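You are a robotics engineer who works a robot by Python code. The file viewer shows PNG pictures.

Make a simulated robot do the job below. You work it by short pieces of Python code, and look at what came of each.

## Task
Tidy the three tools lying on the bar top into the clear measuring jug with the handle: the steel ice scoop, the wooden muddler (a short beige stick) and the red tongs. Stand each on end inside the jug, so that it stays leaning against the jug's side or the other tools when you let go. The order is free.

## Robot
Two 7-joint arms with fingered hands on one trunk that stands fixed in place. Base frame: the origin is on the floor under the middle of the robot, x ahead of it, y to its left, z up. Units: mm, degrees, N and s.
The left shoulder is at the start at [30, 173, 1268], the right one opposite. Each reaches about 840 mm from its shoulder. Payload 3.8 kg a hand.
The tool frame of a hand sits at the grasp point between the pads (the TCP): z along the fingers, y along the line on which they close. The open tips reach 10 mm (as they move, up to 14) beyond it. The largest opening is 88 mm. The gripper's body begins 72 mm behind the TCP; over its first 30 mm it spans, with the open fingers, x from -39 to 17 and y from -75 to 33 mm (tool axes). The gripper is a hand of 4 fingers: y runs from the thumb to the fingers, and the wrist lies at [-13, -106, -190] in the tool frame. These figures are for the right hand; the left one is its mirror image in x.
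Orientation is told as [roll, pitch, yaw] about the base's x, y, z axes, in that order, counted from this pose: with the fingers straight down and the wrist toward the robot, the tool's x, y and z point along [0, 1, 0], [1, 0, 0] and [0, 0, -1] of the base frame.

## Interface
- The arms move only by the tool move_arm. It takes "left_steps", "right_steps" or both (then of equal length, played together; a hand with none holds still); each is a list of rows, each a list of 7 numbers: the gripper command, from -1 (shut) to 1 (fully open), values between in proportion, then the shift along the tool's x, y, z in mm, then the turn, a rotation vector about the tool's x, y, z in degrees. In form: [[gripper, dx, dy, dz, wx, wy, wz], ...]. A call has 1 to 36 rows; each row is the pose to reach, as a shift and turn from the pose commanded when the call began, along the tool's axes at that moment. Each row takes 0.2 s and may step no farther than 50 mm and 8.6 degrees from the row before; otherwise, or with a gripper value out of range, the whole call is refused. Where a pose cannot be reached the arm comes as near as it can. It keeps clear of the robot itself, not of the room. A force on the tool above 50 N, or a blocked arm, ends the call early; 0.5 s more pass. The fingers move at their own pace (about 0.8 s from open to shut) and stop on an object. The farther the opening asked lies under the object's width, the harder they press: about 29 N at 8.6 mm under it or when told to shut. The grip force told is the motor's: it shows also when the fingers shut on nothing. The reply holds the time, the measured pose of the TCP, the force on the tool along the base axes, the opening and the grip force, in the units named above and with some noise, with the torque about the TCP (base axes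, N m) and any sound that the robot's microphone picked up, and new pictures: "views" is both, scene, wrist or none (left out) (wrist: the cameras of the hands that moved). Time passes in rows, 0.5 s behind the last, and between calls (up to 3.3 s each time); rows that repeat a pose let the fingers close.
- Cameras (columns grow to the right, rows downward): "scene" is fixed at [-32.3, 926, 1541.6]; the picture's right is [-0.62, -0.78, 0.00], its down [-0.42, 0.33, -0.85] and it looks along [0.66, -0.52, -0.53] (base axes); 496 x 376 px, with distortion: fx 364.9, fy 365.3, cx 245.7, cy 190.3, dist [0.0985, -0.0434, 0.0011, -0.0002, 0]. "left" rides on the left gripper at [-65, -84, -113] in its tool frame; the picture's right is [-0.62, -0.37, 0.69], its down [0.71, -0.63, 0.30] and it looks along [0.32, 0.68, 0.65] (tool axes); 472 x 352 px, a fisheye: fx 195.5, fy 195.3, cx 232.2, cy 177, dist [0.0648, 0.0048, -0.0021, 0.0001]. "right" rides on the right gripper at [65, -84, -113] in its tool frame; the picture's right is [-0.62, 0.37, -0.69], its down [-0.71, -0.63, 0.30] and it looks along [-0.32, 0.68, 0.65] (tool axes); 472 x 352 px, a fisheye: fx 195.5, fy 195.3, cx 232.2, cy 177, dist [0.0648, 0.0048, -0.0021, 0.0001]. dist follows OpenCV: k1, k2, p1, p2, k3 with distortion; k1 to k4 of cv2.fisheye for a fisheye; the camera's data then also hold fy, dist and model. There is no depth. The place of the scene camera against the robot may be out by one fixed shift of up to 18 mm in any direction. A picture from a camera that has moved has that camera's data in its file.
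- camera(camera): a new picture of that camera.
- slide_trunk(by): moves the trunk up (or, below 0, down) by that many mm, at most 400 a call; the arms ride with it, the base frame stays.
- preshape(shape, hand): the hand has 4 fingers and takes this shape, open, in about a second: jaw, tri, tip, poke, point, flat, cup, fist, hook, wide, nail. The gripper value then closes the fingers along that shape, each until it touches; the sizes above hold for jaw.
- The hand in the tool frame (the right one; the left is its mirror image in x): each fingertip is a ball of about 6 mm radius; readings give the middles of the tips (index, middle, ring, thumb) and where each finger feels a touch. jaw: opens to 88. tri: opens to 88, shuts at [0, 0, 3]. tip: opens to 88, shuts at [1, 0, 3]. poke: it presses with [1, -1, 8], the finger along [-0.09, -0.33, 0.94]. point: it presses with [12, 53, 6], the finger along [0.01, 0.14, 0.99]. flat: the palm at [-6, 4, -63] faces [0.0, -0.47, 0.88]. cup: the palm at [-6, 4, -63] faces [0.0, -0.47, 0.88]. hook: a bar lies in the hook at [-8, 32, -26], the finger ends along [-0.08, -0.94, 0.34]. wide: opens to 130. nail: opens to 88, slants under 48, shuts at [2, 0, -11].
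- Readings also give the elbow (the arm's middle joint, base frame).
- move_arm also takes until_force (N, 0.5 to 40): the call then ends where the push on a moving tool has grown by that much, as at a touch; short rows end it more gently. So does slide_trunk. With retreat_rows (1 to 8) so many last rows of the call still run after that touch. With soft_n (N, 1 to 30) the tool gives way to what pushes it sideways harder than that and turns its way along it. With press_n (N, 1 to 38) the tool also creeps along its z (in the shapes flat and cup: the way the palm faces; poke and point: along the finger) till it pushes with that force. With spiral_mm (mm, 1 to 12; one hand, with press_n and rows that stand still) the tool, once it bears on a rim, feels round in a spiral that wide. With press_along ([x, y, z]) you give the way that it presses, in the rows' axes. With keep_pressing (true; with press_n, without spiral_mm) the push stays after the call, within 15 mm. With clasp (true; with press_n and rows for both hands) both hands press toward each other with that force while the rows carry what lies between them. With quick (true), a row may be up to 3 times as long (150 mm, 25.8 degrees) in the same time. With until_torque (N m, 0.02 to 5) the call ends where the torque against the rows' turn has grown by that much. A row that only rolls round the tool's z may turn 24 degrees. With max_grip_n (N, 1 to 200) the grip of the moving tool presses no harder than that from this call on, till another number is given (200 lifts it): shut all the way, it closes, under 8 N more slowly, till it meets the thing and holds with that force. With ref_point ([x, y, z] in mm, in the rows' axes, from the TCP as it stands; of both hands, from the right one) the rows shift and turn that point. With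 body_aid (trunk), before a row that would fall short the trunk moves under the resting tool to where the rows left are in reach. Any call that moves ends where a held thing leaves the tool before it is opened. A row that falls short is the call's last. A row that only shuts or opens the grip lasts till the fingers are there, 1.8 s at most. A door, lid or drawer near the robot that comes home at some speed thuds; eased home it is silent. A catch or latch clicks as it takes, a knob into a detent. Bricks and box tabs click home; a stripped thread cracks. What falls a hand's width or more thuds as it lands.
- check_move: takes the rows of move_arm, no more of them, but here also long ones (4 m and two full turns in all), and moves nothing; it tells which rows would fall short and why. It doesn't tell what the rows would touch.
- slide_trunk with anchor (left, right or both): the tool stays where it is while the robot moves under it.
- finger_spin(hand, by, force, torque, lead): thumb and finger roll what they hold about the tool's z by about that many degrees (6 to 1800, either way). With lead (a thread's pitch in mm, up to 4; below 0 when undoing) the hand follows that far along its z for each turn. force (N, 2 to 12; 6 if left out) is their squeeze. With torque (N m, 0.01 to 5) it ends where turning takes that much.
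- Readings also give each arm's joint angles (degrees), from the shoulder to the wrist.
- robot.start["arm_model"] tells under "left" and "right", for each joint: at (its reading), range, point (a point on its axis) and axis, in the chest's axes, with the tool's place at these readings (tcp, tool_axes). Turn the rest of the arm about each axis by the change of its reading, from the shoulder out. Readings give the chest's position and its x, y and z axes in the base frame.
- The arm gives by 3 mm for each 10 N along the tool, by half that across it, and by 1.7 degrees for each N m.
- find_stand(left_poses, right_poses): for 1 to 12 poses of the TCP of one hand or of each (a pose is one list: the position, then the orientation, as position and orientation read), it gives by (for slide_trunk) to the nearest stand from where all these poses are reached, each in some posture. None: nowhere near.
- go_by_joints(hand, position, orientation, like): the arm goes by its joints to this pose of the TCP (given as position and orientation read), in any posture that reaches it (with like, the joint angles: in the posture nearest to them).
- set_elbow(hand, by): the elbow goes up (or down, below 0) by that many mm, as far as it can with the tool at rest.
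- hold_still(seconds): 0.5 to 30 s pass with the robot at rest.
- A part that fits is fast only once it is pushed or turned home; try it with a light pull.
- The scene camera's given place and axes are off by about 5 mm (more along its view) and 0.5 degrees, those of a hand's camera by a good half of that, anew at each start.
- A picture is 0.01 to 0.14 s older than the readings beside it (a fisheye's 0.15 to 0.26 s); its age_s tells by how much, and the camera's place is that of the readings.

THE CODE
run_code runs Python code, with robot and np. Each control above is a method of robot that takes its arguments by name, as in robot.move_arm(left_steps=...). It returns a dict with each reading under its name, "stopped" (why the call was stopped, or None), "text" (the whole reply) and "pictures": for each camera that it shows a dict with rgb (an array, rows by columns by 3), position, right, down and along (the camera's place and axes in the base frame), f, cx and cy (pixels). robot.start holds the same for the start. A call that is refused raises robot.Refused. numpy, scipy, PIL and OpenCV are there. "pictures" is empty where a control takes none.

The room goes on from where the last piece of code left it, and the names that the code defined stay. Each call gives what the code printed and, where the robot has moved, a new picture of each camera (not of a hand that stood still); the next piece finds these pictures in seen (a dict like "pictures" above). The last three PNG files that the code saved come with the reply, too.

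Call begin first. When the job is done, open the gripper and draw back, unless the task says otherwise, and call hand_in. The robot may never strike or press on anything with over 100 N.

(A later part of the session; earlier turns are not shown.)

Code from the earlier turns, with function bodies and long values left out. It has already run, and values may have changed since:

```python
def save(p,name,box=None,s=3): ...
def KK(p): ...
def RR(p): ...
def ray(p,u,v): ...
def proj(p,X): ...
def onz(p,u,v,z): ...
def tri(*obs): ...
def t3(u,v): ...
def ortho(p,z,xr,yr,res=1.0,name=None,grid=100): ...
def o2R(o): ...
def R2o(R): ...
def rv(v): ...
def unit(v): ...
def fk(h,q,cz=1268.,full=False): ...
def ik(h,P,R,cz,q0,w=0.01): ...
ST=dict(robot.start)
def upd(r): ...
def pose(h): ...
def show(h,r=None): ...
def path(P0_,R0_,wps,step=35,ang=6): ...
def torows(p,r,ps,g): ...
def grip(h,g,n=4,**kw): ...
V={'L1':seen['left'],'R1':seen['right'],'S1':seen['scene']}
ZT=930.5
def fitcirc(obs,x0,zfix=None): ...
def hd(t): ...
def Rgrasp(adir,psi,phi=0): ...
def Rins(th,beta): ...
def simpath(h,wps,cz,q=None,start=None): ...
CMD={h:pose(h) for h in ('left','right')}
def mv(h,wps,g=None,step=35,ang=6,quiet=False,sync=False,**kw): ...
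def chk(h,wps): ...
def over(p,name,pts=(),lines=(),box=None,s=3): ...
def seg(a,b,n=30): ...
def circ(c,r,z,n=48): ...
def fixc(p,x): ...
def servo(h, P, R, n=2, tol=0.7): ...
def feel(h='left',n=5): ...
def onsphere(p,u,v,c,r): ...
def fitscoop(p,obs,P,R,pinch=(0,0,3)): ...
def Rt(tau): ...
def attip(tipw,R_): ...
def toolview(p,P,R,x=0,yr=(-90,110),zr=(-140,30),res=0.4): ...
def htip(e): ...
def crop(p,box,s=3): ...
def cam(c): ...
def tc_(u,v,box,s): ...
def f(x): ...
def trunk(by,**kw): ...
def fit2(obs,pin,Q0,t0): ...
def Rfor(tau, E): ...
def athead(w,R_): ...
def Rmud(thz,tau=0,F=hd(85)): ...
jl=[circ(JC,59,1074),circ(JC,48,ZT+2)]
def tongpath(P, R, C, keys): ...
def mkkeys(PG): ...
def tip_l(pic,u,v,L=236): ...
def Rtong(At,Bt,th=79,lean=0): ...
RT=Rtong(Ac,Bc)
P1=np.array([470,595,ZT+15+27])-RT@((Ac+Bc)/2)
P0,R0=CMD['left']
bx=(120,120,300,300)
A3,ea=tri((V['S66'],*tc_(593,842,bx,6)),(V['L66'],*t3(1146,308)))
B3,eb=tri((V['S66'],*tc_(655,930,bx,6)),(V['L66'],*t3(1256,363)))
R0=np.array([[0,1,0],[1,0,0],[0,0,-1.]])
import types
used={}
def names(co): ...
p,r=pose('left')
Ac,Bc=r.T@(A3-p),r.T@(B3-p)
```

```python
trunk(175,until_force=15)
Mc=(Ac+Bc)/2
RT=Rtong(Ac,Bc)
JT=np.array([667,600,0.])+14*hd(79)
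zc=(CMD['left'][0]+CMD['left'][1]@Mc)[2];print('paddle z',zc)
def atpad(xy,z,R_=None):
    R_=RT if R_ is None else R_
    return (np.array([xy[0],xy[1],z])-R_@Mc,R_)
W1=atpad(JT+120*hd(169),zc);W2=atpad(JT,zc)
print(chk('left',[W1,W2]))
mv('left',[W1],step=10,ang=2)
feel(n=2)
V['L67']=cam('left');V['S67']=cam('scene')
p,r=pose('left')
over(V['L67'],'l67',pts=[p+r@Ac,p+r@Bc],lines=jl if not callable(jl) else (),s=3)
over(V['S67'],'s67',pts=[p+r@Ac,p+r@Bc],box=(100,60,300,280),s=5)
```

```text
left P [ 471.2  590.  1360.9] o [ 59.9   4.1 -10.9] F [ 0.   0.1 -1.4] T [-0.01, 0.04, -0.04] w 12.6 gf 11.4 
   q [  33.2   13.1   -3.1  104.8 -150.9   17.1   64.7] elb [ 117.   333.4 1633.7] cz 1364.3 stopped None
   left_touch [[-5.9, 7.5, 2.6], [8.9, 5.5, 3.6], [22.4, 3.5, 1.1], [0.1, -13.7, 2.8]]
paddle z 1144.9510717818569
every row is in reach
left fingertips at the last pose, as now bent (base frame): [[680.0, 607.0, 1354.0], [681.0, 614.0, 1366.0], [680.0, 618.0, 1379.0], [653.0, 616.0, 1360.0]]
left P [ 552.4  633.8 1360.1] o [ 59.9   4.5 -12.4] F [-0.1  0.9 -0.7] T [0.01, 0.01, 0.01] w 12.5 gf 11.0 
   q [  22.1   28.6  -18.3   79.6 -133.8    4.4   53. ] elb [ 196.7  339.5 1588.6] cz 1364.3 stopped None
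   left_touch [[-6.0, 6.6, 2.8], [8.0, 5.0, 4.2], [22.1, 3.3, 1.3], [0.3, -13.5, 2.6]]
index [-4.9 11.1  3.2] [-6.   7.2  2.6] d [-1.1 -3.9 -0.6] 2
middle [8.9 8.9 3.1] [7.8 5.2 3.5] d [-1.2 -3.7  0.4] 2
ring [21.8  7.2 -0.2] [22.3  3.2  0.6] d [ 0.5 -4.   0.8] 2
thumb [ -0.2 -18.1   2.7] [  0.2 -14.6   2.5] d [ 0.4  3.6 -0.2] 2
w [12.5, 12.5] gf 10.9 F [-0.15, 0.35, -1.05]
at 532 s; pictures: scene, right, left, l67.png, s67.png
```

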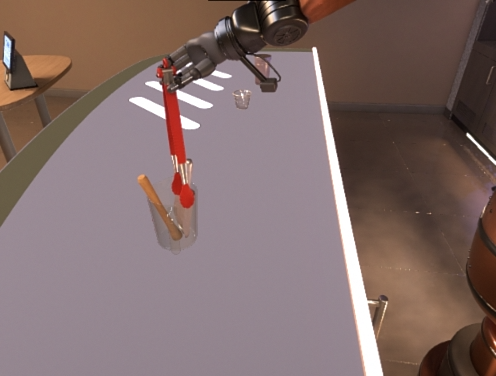

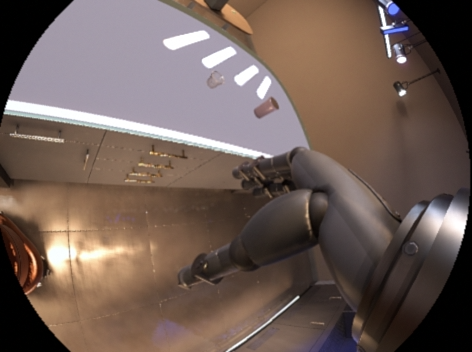

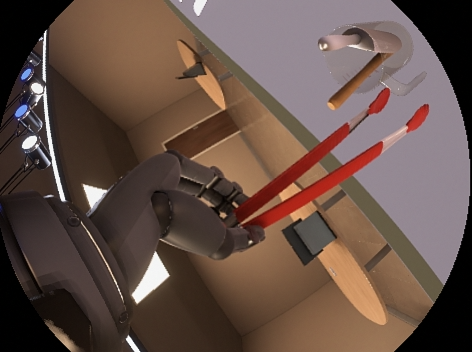

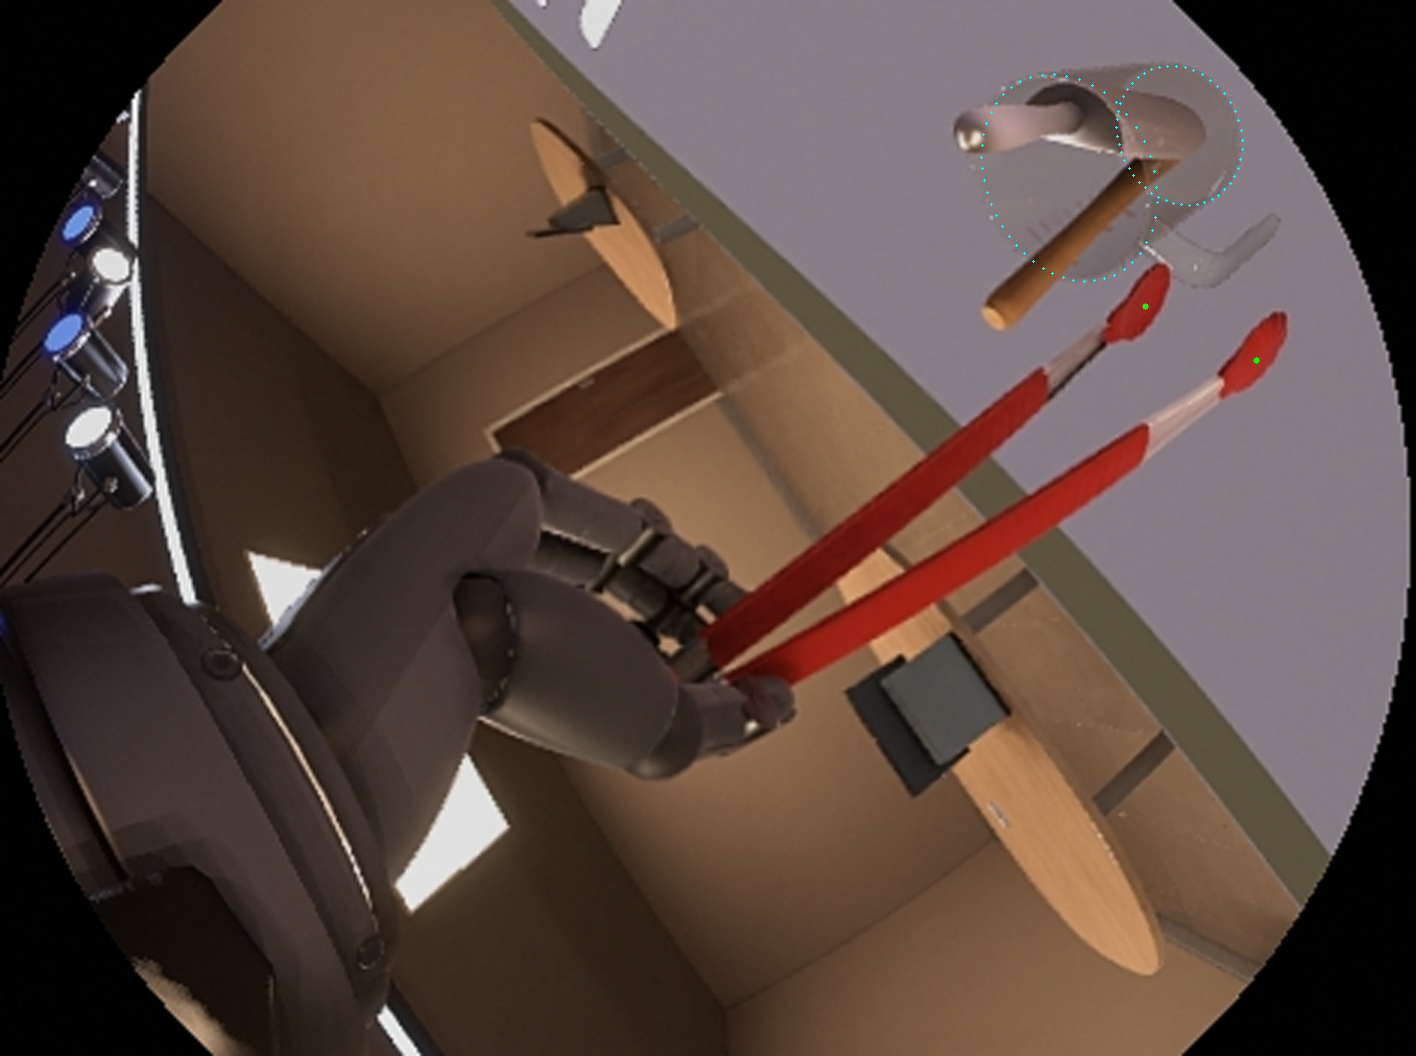

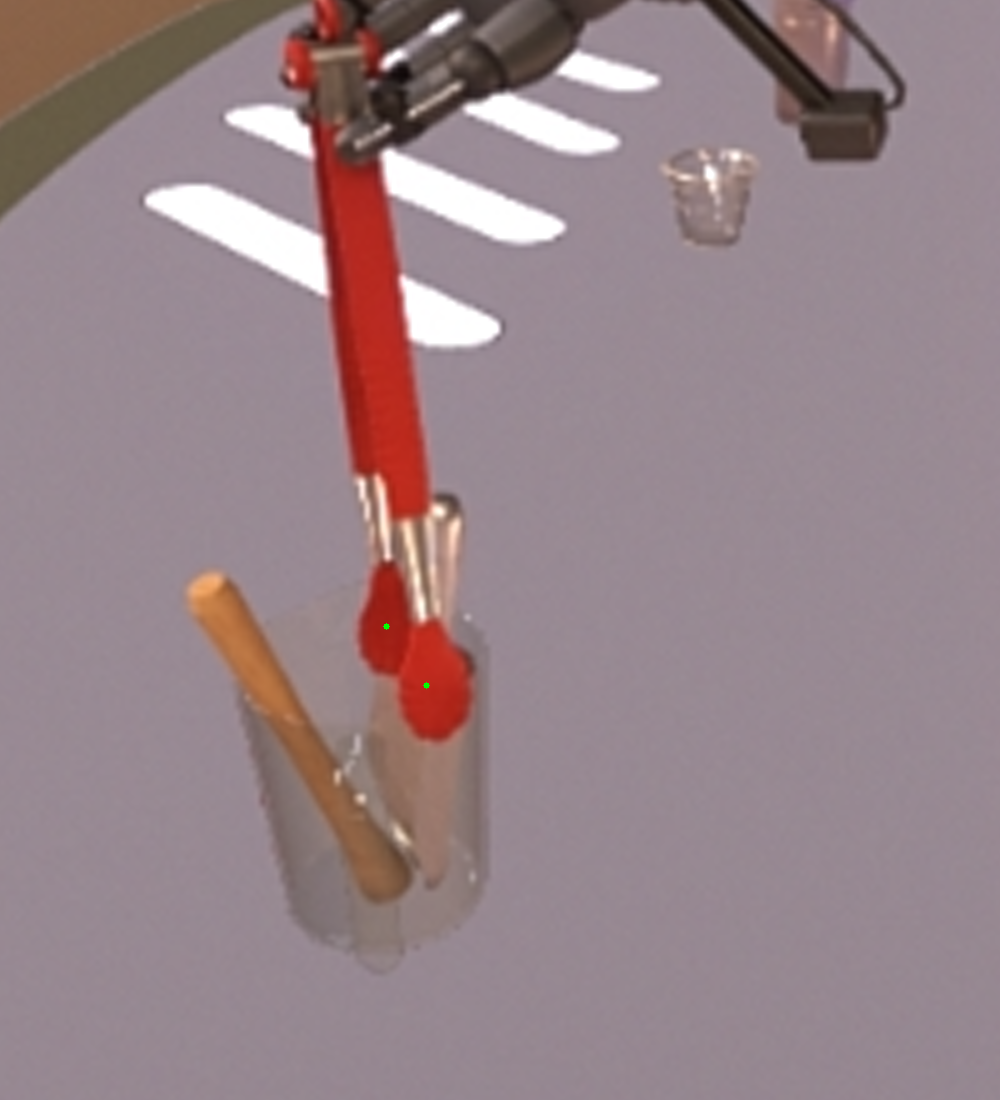

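```python
mv('left',[atpad(JT+60*hd(169),zc)],step=5,ang=2)
mv('left',[W2],step=5,ang=2)
feel(n=2)
V['L68']=cam('left');V['S68']=cam('scene')
p,r=pose('left')
print(p+r@Ac,p+r@Bc)
over(V['L68'],'l68',pts=[p+r@Ac,p+r@Bc],lines=jl,box=(300,30,472,190),s=7)
over(V['S68'],'s68',pts=[p+r@Ac,p+r@Bc],box=(110,110,240,270),s=7)
```

```text
left P [ 612.7  620.9 1360.4] o [ 59.8   4.5 -12.9] F [-0.5 -0.1 -1.5] T [-0.01, 0.0, 0.0] w 12.5 gf 11.0 
   q [   7.1   42.6  -43.6   65.1 -124.1   -6.4   60.9] elb [ 263.4  295.9 1553.6] cz 1364.3 stopped None
   left_touch [[-5.6, 8.2, 2.4], [9.1, 5.8, 3.6], [23.3, 2.8, -0.9], [1.2, -14.5, 3.6]]
left P [ 668.5  610.1 1360.8] o [ 59.8   4.5 -12.9] F [ 0.4  0.3 -1.9] T [-0.03, 0.01, 0.0] w 12.5 gf 11.0 
   q [   6.1   59.4  -64.5   43.4 -124.3  -20.1   85. ] elb [ 310.9  284.7 1485.6] cz 1364.3 stopped None
   left_touch [[-4.8, 8.2, 2.1], [9.8, 6.5, 4.5], [22.8, 2.9, 0.4], [0.7, -13.9, 3.0]]
index [-4.2 10.7  2.8] [-4.8  8.1  3.1] d [-0.5 -2.6  0.3] 2
middle [8.6 9.1 4.3] [9.  6.1 3.8] d [ 0.4 -3.  -0.5] 2
ring [23.2  8.2 -0.6] [21.8  3.5  0.3] d [-1.4 -4.7  0.9] 2
thumb [  1.  -17.8   3.2] [  1.  -13.9   3.1] d [-0.   3.9 -0.1] 2
w [12.5, 12.5] gf 11.1 F [-0.25, 0.0, -1.45]
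[ 692.2  607.4 1146.1] [ 642.2  617.3 1146.1]
at 540 s; pictures: scene, left, l68.png, s68.png
```

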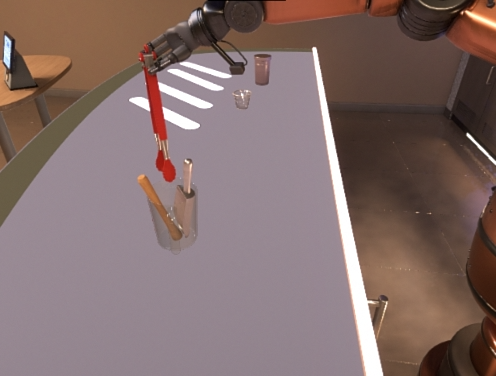

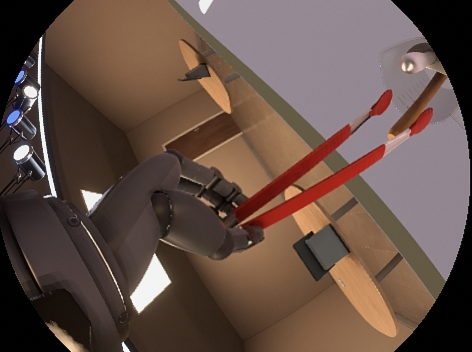

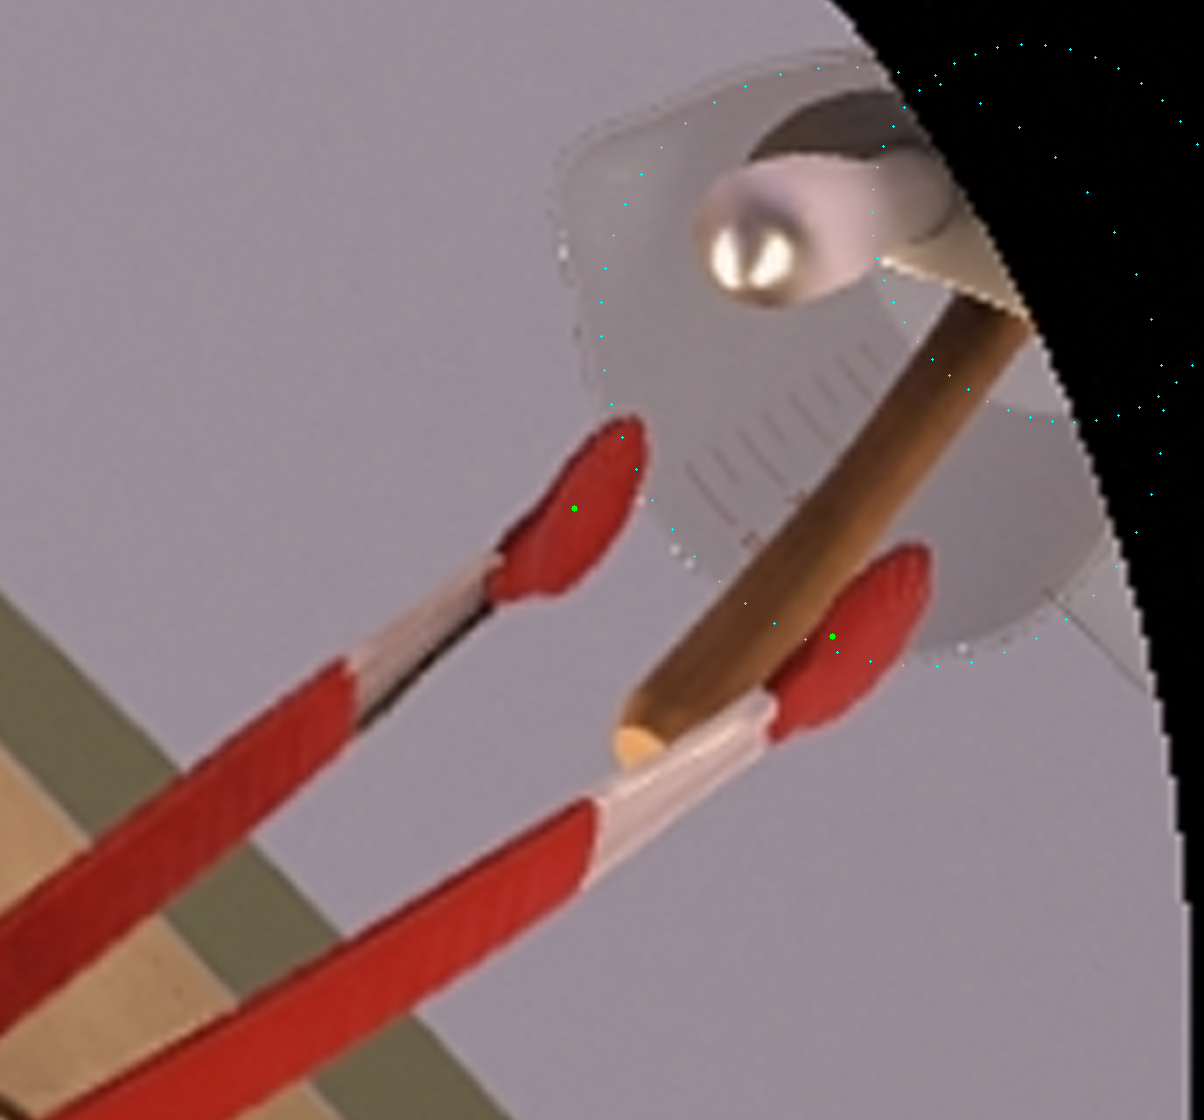

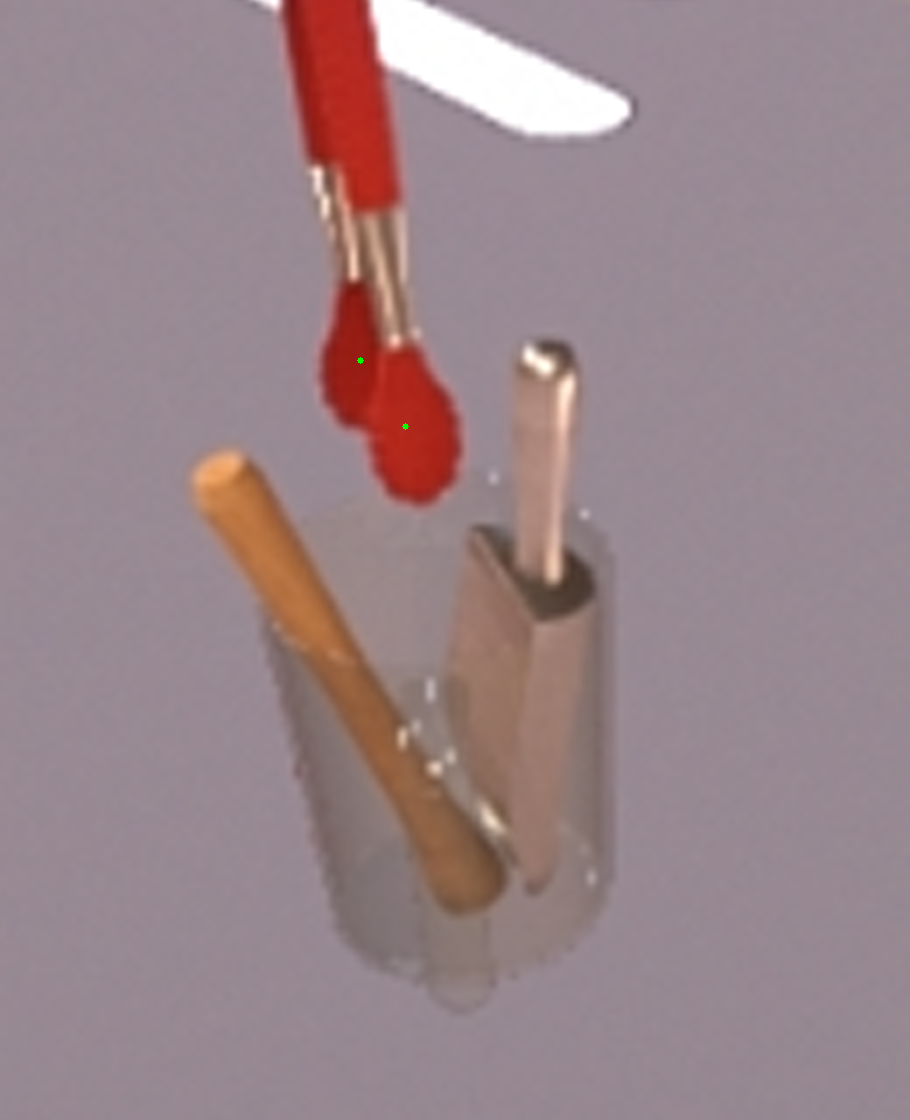

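```python
trunk(-100,until_force=2.5)
feel(n=2)
V['L69']=cam('left');V['S69']=cam('scene')
p,r=pose('left')
print(p+r@Ac,p+r@Bc)
over(V['L69'],'l69',pts=[p+r@Ac,p+r@Bc],lines=jl,box=(280,20,472,190),s=6)
over(V['S69'],'s69',pts=[p+r@Ac,p+r@Bc],box=(110,110,240,270),s=7)
```

```text
left P [ 668.8  610.5 1260. ] o [ 59.8   4.4 -12.9] F [ 0.4 -0.5 -2. ] T [0.01, 0.04, -0.02] w 12.0 gf 11.2 
   q [   6.2   59.1  -63.3   43.8 -125.6  -19.4   85.2] elb [ 308.8  283.4 1390. ] cz 1266.7 stopped None
   left_touch [[-5.1, 8.2, 2.6], [9.7, 5.0, 4.1], [21.7, 2.6, 1.3], [1.3, -14.3, 3.2]]
index [-4.2 10.7  2.8] [-5.3  7.7  3.1] d [-1.1 -3.   0.3] 2
middle [10.   9.1  3.4] [9.1 4.5 4. ] d [-0.9 -4.6  0.6] 2
ring [23.2  8.2 -0.6] [21.6  3.2  1.3] d [-1.6 -4.9  1.9] 2
thumb [  1.  -17.8   3.2] [  1.1 -13.9   3.3] d [0.1 3.9 0.1] 2
w [12.0, 12.0] gf 11.4 F [0.05, -0.25, -1.65]
[ 692.4  608.  1045.1] [ 642.4  617.9 1045.1]
at 548 s; pictures: scene, right, left, l69.png, s69.png
```

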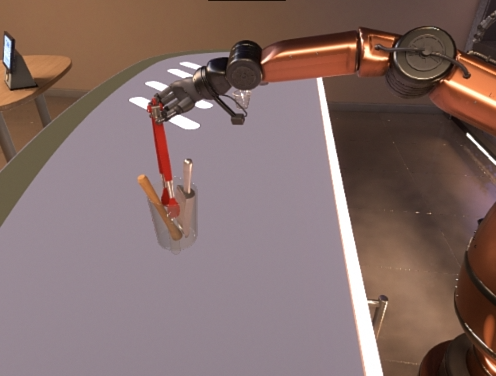

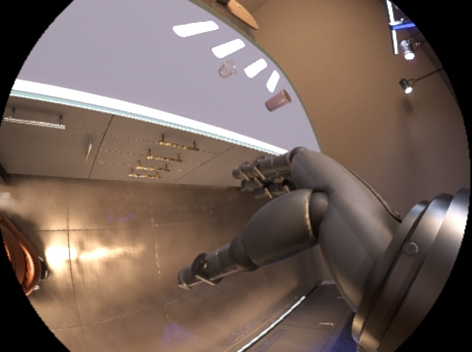

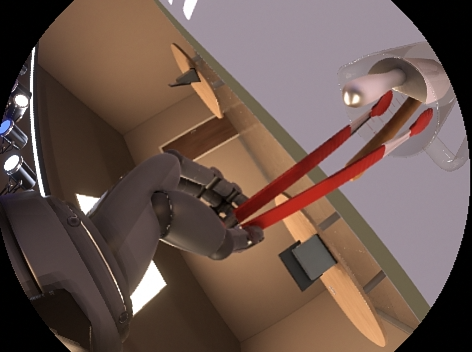

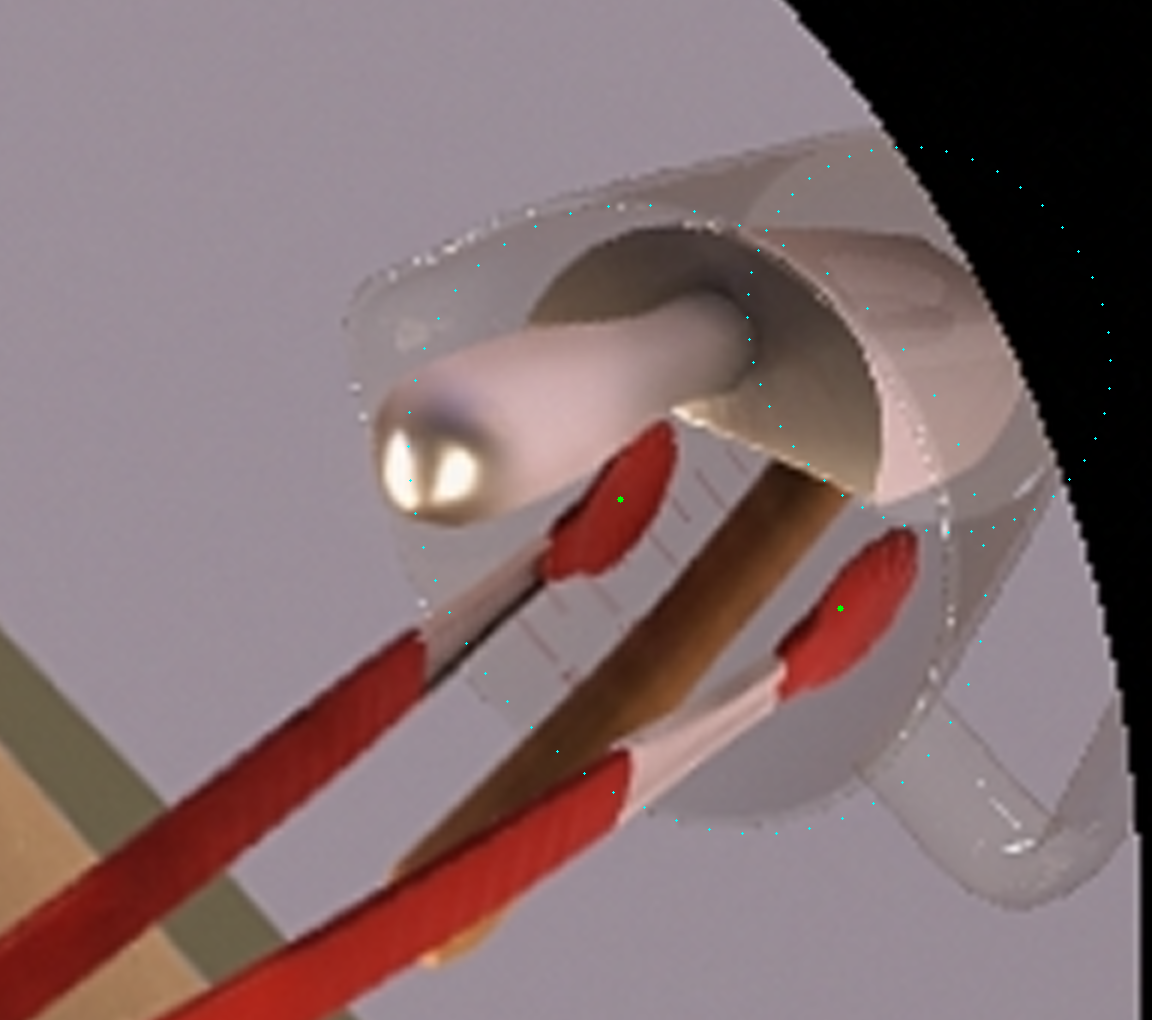

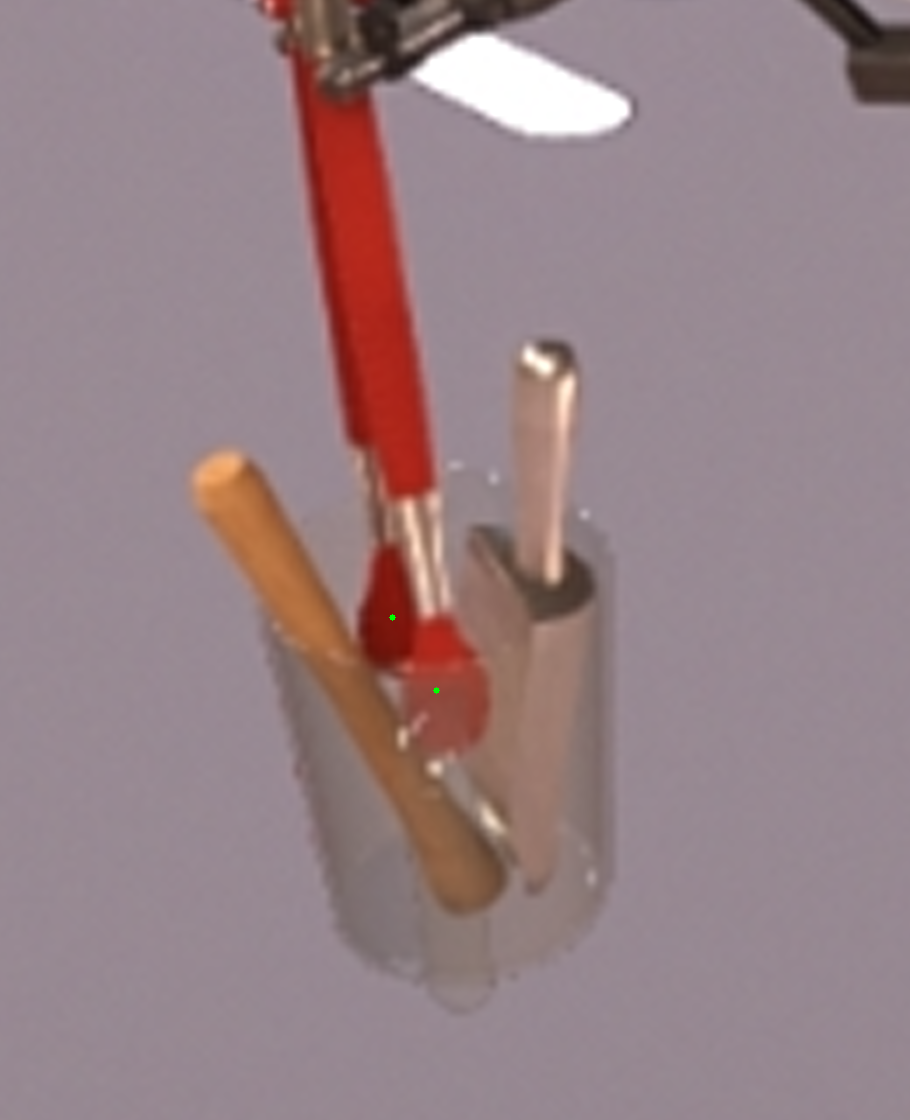

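```python
trunk(-60,until_force=2)
feel(n=3)
V['L70']=cam('left');V['S70']=cam('scene')
p,r=pose('left')
print(p+r@Ac,p+r@Bc)
over(V['L70'],'l70',pts=[p+r@Ac,p+r@Bc],lines=jl,box=(200,20,472,260),s=4)
over(V['S70'],'s70',pts=[p+r@Ac,p+r@Bc],box=(110,90,250,270),s=6)
```

```text
left P [ 668.9  610.7 1201. ] o [ 59.8   4.5 -12.9] F [ 0.3  1.  -0.2] T [0.01, -0.01, -0.01] w 12.0 gf 11.2 
   q [   6.4   59.2  -63.3   43.2 -126.1  -19.7   85.8] elb [ 310.   284.7 1326.5] cz 1205.7 stopped None
   left_touch [[-5.5, 7.2, 2.8], [9.0, 5.4, 4.5], [21.6, 2.8, 1.0], [0.4, -14.0, 2.7]]
index [-6.3 10.7  3.3] [-5.8  7.2  2.9] d [ 0.5 -3.5 -0.4] 3
middle [10.   9.1  3.4] [9.2 5.2 3.6] d [-0.8 -3.9  0.2] 3
ring [23.2  8.2 -0.6] [22.1  2.9  0.8] d [-1.1 -5.3  1.4] 3
thumb [ -0.5 -17.8   3.4] [  0.  -14.    2.8] d [ 0.5  3.8 -0.6] 3
w [12.0, 12.0, 12.0] gf 10.9 F [-0.53, -0.03, -1.47]
[692.6 608.3 986.2] [642.6 618.2 986.2]
at 554 s; pictures: scene, right, left, l70.png, s70.png
```

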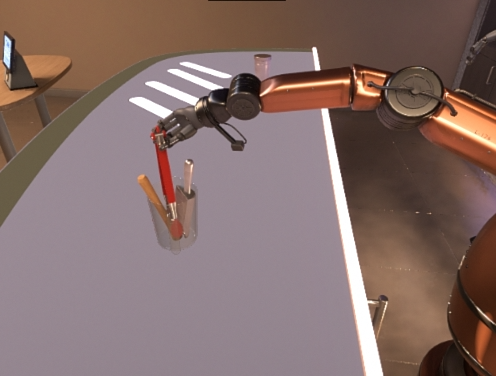

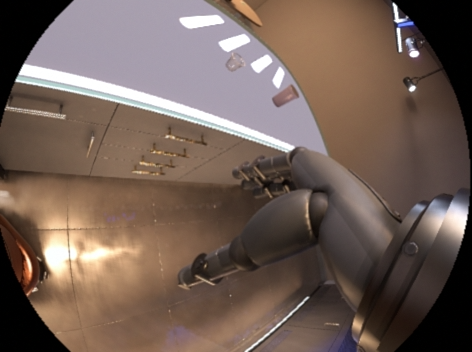

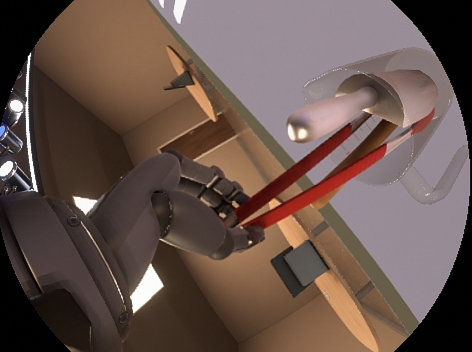

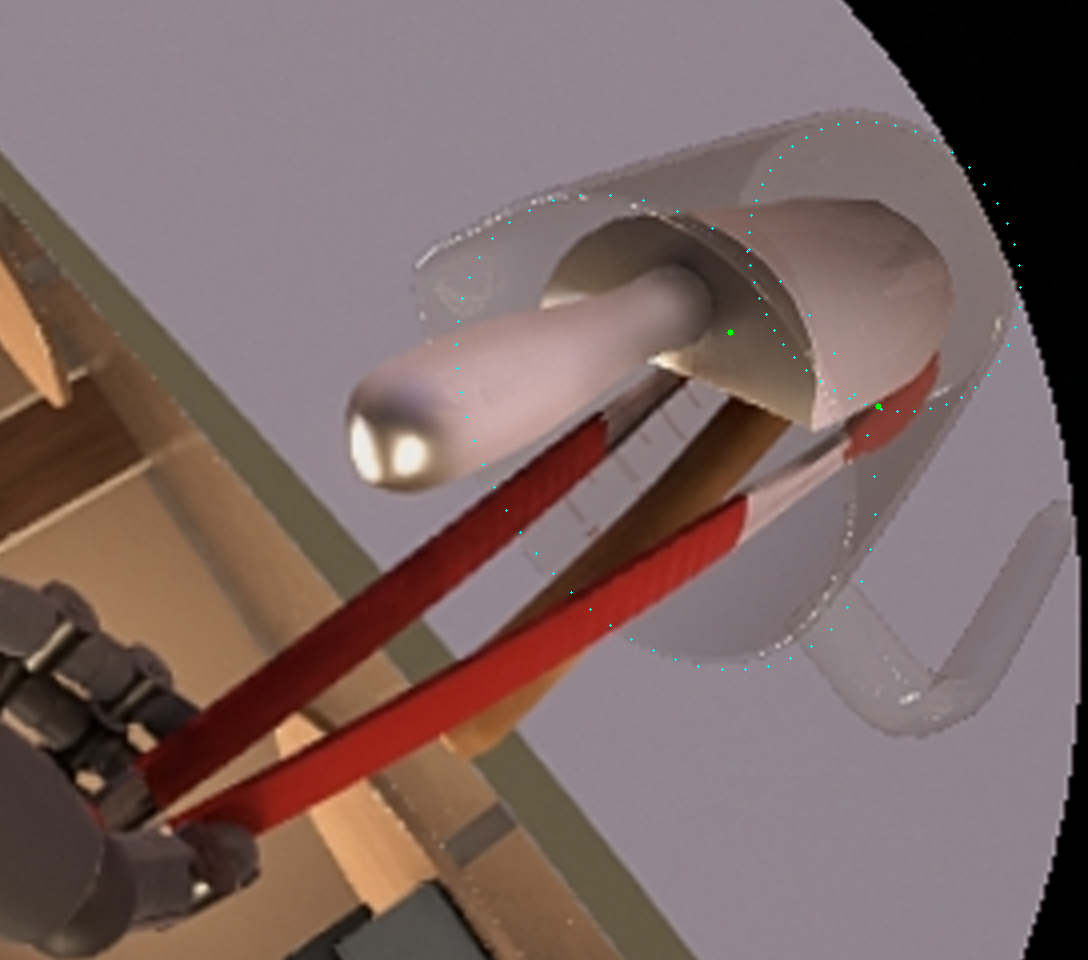

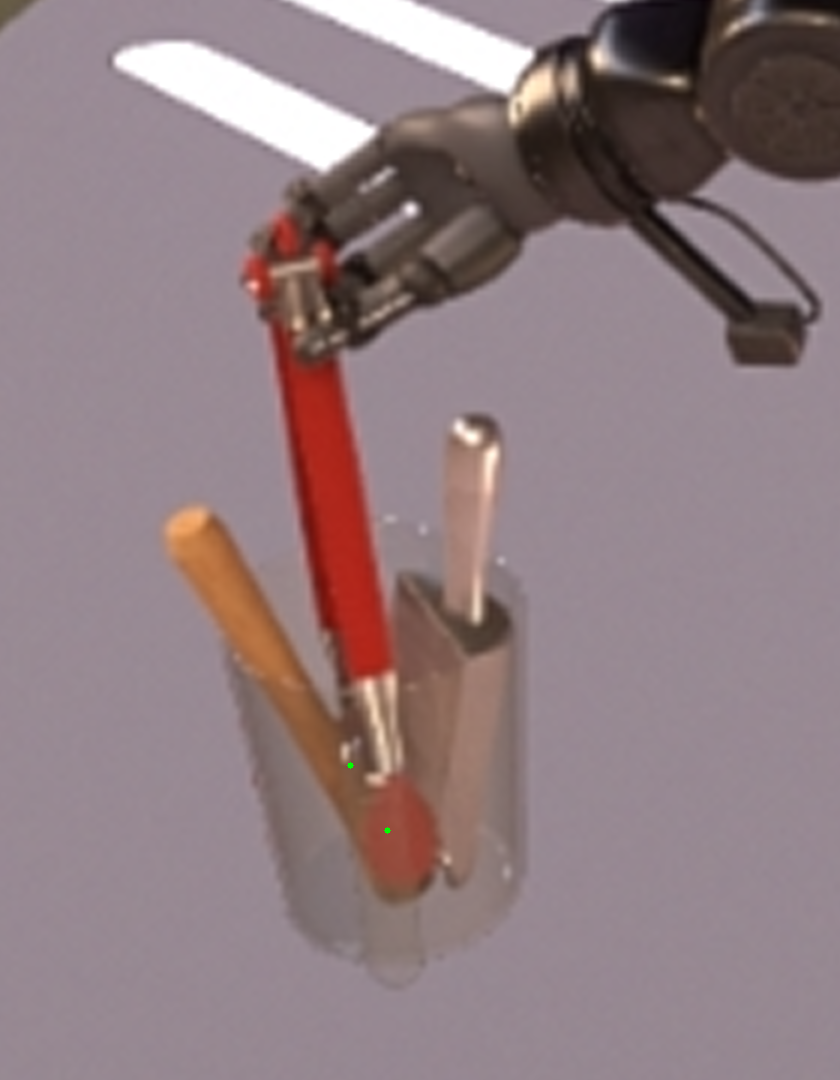

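```python
Pc,Rc=CMD['left']
mv('left',[(Pc+3*hd(79),Rc)],step=1.5)
Pc,Rc=CMD['left']
mv('left',[(Pc+[0,0,-18],Rc)],step=3,until_force=2)
feel(n=3)
V['L71']=cam('left');V['S71']=cam('scene')
p,r=pose('left')
print(p+r@Ac,p+r@Bc)
over(V['L71'],'l71',pts=[p+r@Ac,p+r@Bc],lines=jl,box=(200,20,472,260),s=4)
over(V['S71'],'s71',pts=[p+r@Ac,p+r@Bc],box=(110,90,250,270),s=6)
```

```text
left P [ 670.2  612.6 1200.7] o [ 59.8   4.4 -12.9] F [ 0.4 -0.1 -0.5] T [-0.01, -0.02, -0.02] w 12.0 gf 11.2 
   q [   7.    59.6  -63.6   42.1 -126.1  -20.2   86.4] elb [ 312.8  290.2 1321.1] cz 1205.7 stopped None
   left_touch [[-6.6, 7.1, 3.3], [9.3, 5.3, 3.7], [21.8, 2.1, -0.3], [0.2, -14.8, 3.4]]
left P [ 668.2  612.7 1183.1] o [ 59.8   4.4 -12.9] F [ 1.1  1.1 -0.7] T [-0.04, 0.02, 0.05] w 12.0 gf 11.1 
   q [   7.4   60.   -61.1   44.1 -124.7  -17.3   83.2] elb [ 312.5  288.  1325. ] cz 1205.7 stopped None
   left_touch [[-6.1, 7.3, 3.3], [9.4, 5.1, 3.3], [22.4, 2.6, -0.1], [-0.2, -14.0, 2.7]]
index [-5.6 11.1  3. ] [-6.   7.   3.4] d [-0.4 -4.1  0.5] 3
middle [10.   9.1  3.4] [9.2 5.1 4.4] d [-0.8 -4.   1. ] 3
ring [23.1  7.4 -0.3] [22.1  3.3  0.2] d [-1.  -4.1  0.5] 3
thumb [  0.2 -18.    3.3] [  0.7 -13.8   2.9] d [ 0.5  4.2 -0.4] 3
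w [12.0, 11.9, 11.9] gf 11.0 F [-0.13, 0.3, -1.2]
[693.5 610.5 967.4] [643.4 620.4 967.4]
at 558 s; pictures: scene, left, l71.png, s71.png
```

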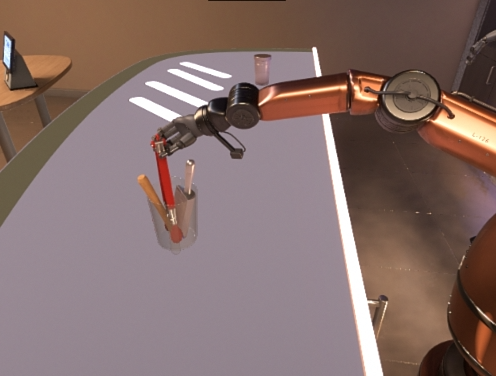

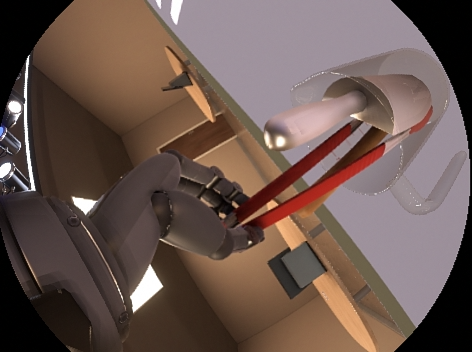

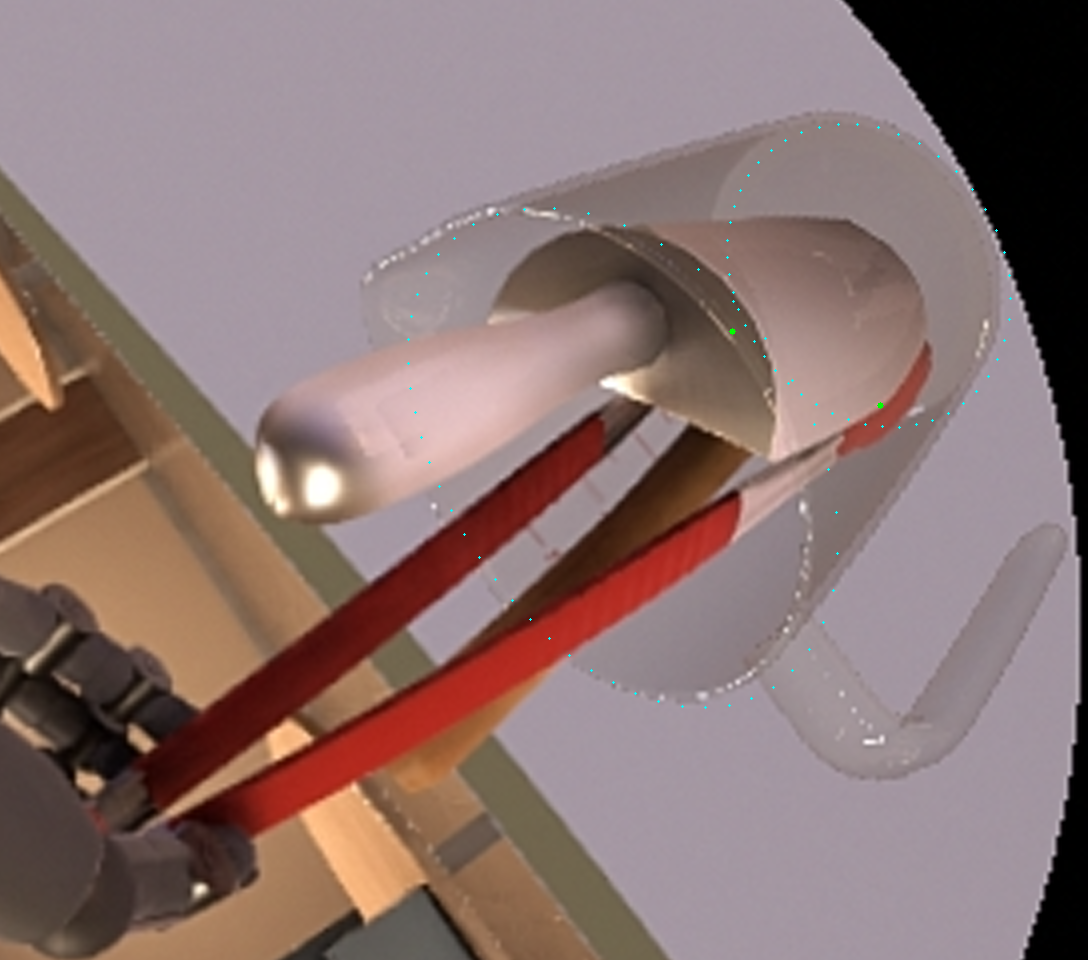

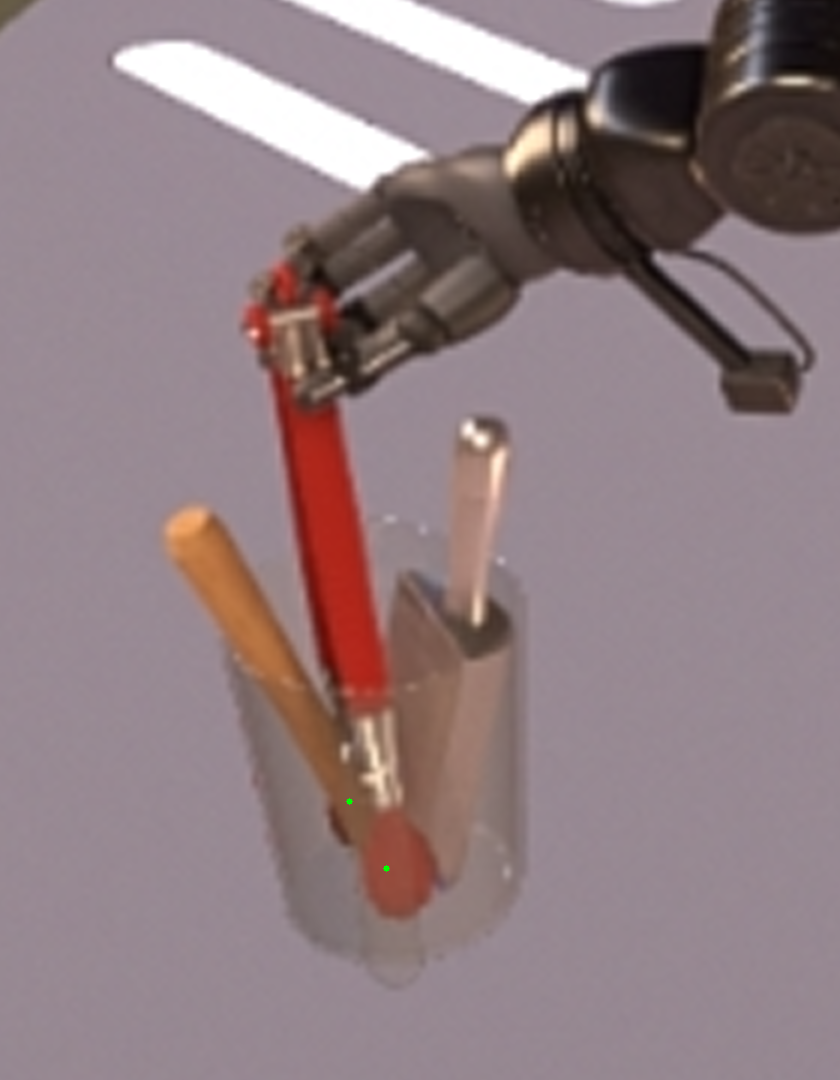

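```python
for i in range(5):
    Pc,Rc=CMD['left']
    res=mv('left',[(Pc+[0,0,-3],Rc)],step=1.5,until_force=2.5,quiet=True)
    h_=upd(robot.hold_still(seconds=1.0))
    print(i,pose('left')[0],h_['left_contact_force'],res['stopped'],h_['left_grip_force'])
    if res['stopped'] or h_['left_contact_force'][2]>-0.2: break
feel(n=3)
V['L72']=cam('left');V['S72']=cam('scene')
p,r=pose('left')
print(p+r@Ac,p+r@Bc)
over(V['L72'],'l72',pts=[p+r@Ac,p+r@Bc],lines=jl,box=(200,20,472,260),s=4)
over(V['S72'],'s72',pts=[p+r@Ac,p+r@Bc],box=(110,90,250,270),s=6)
```

```text
0 [ 668.5  613.5 1178.8] [1.1, 0.5, -1.0] None 11.0
1 [ 669.7  613.9 1177.7] [-0.3, -0.3, -2.4] None 10.9
2 [ 669.   613.1 1173.3] [-0.6, -1.0, -0.6] None 10.2
3 [ 669.8  613.  1171.6] [-0.6, -0.6, 0.8] stopped in row 2 (left hand): the force on the tool changed by as much as was asked; the commanded pose now lies on the row's line, as far along as the tool got 10.9
index [-3.9 12.   3. ] [-5.   7.1  2.8] d [-1.1 -4.9 -0.2] 3
middle [10.   9.1  3.4] [9.  4.5 4. ] d [-1.  -4.6  0.6] 3
ring [23.1  7.4 -0.3] [22.2  3.   0.1] d [-0.9 -4.4  0.4] 3
thumb [  0.6 -18.1   3.2] [  1.1 -13.7   2.9] d [ 0.5  4.4 -0.3] 3
w [11.9, 11.9, 11.9] gf 11.1 F [-0.2, -0.73, 0.4]
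[693.8 610.4 957. ] [643.7 620.3 957. ]
at 567 s; pictures: scene, left, l72.png, s72.png
```

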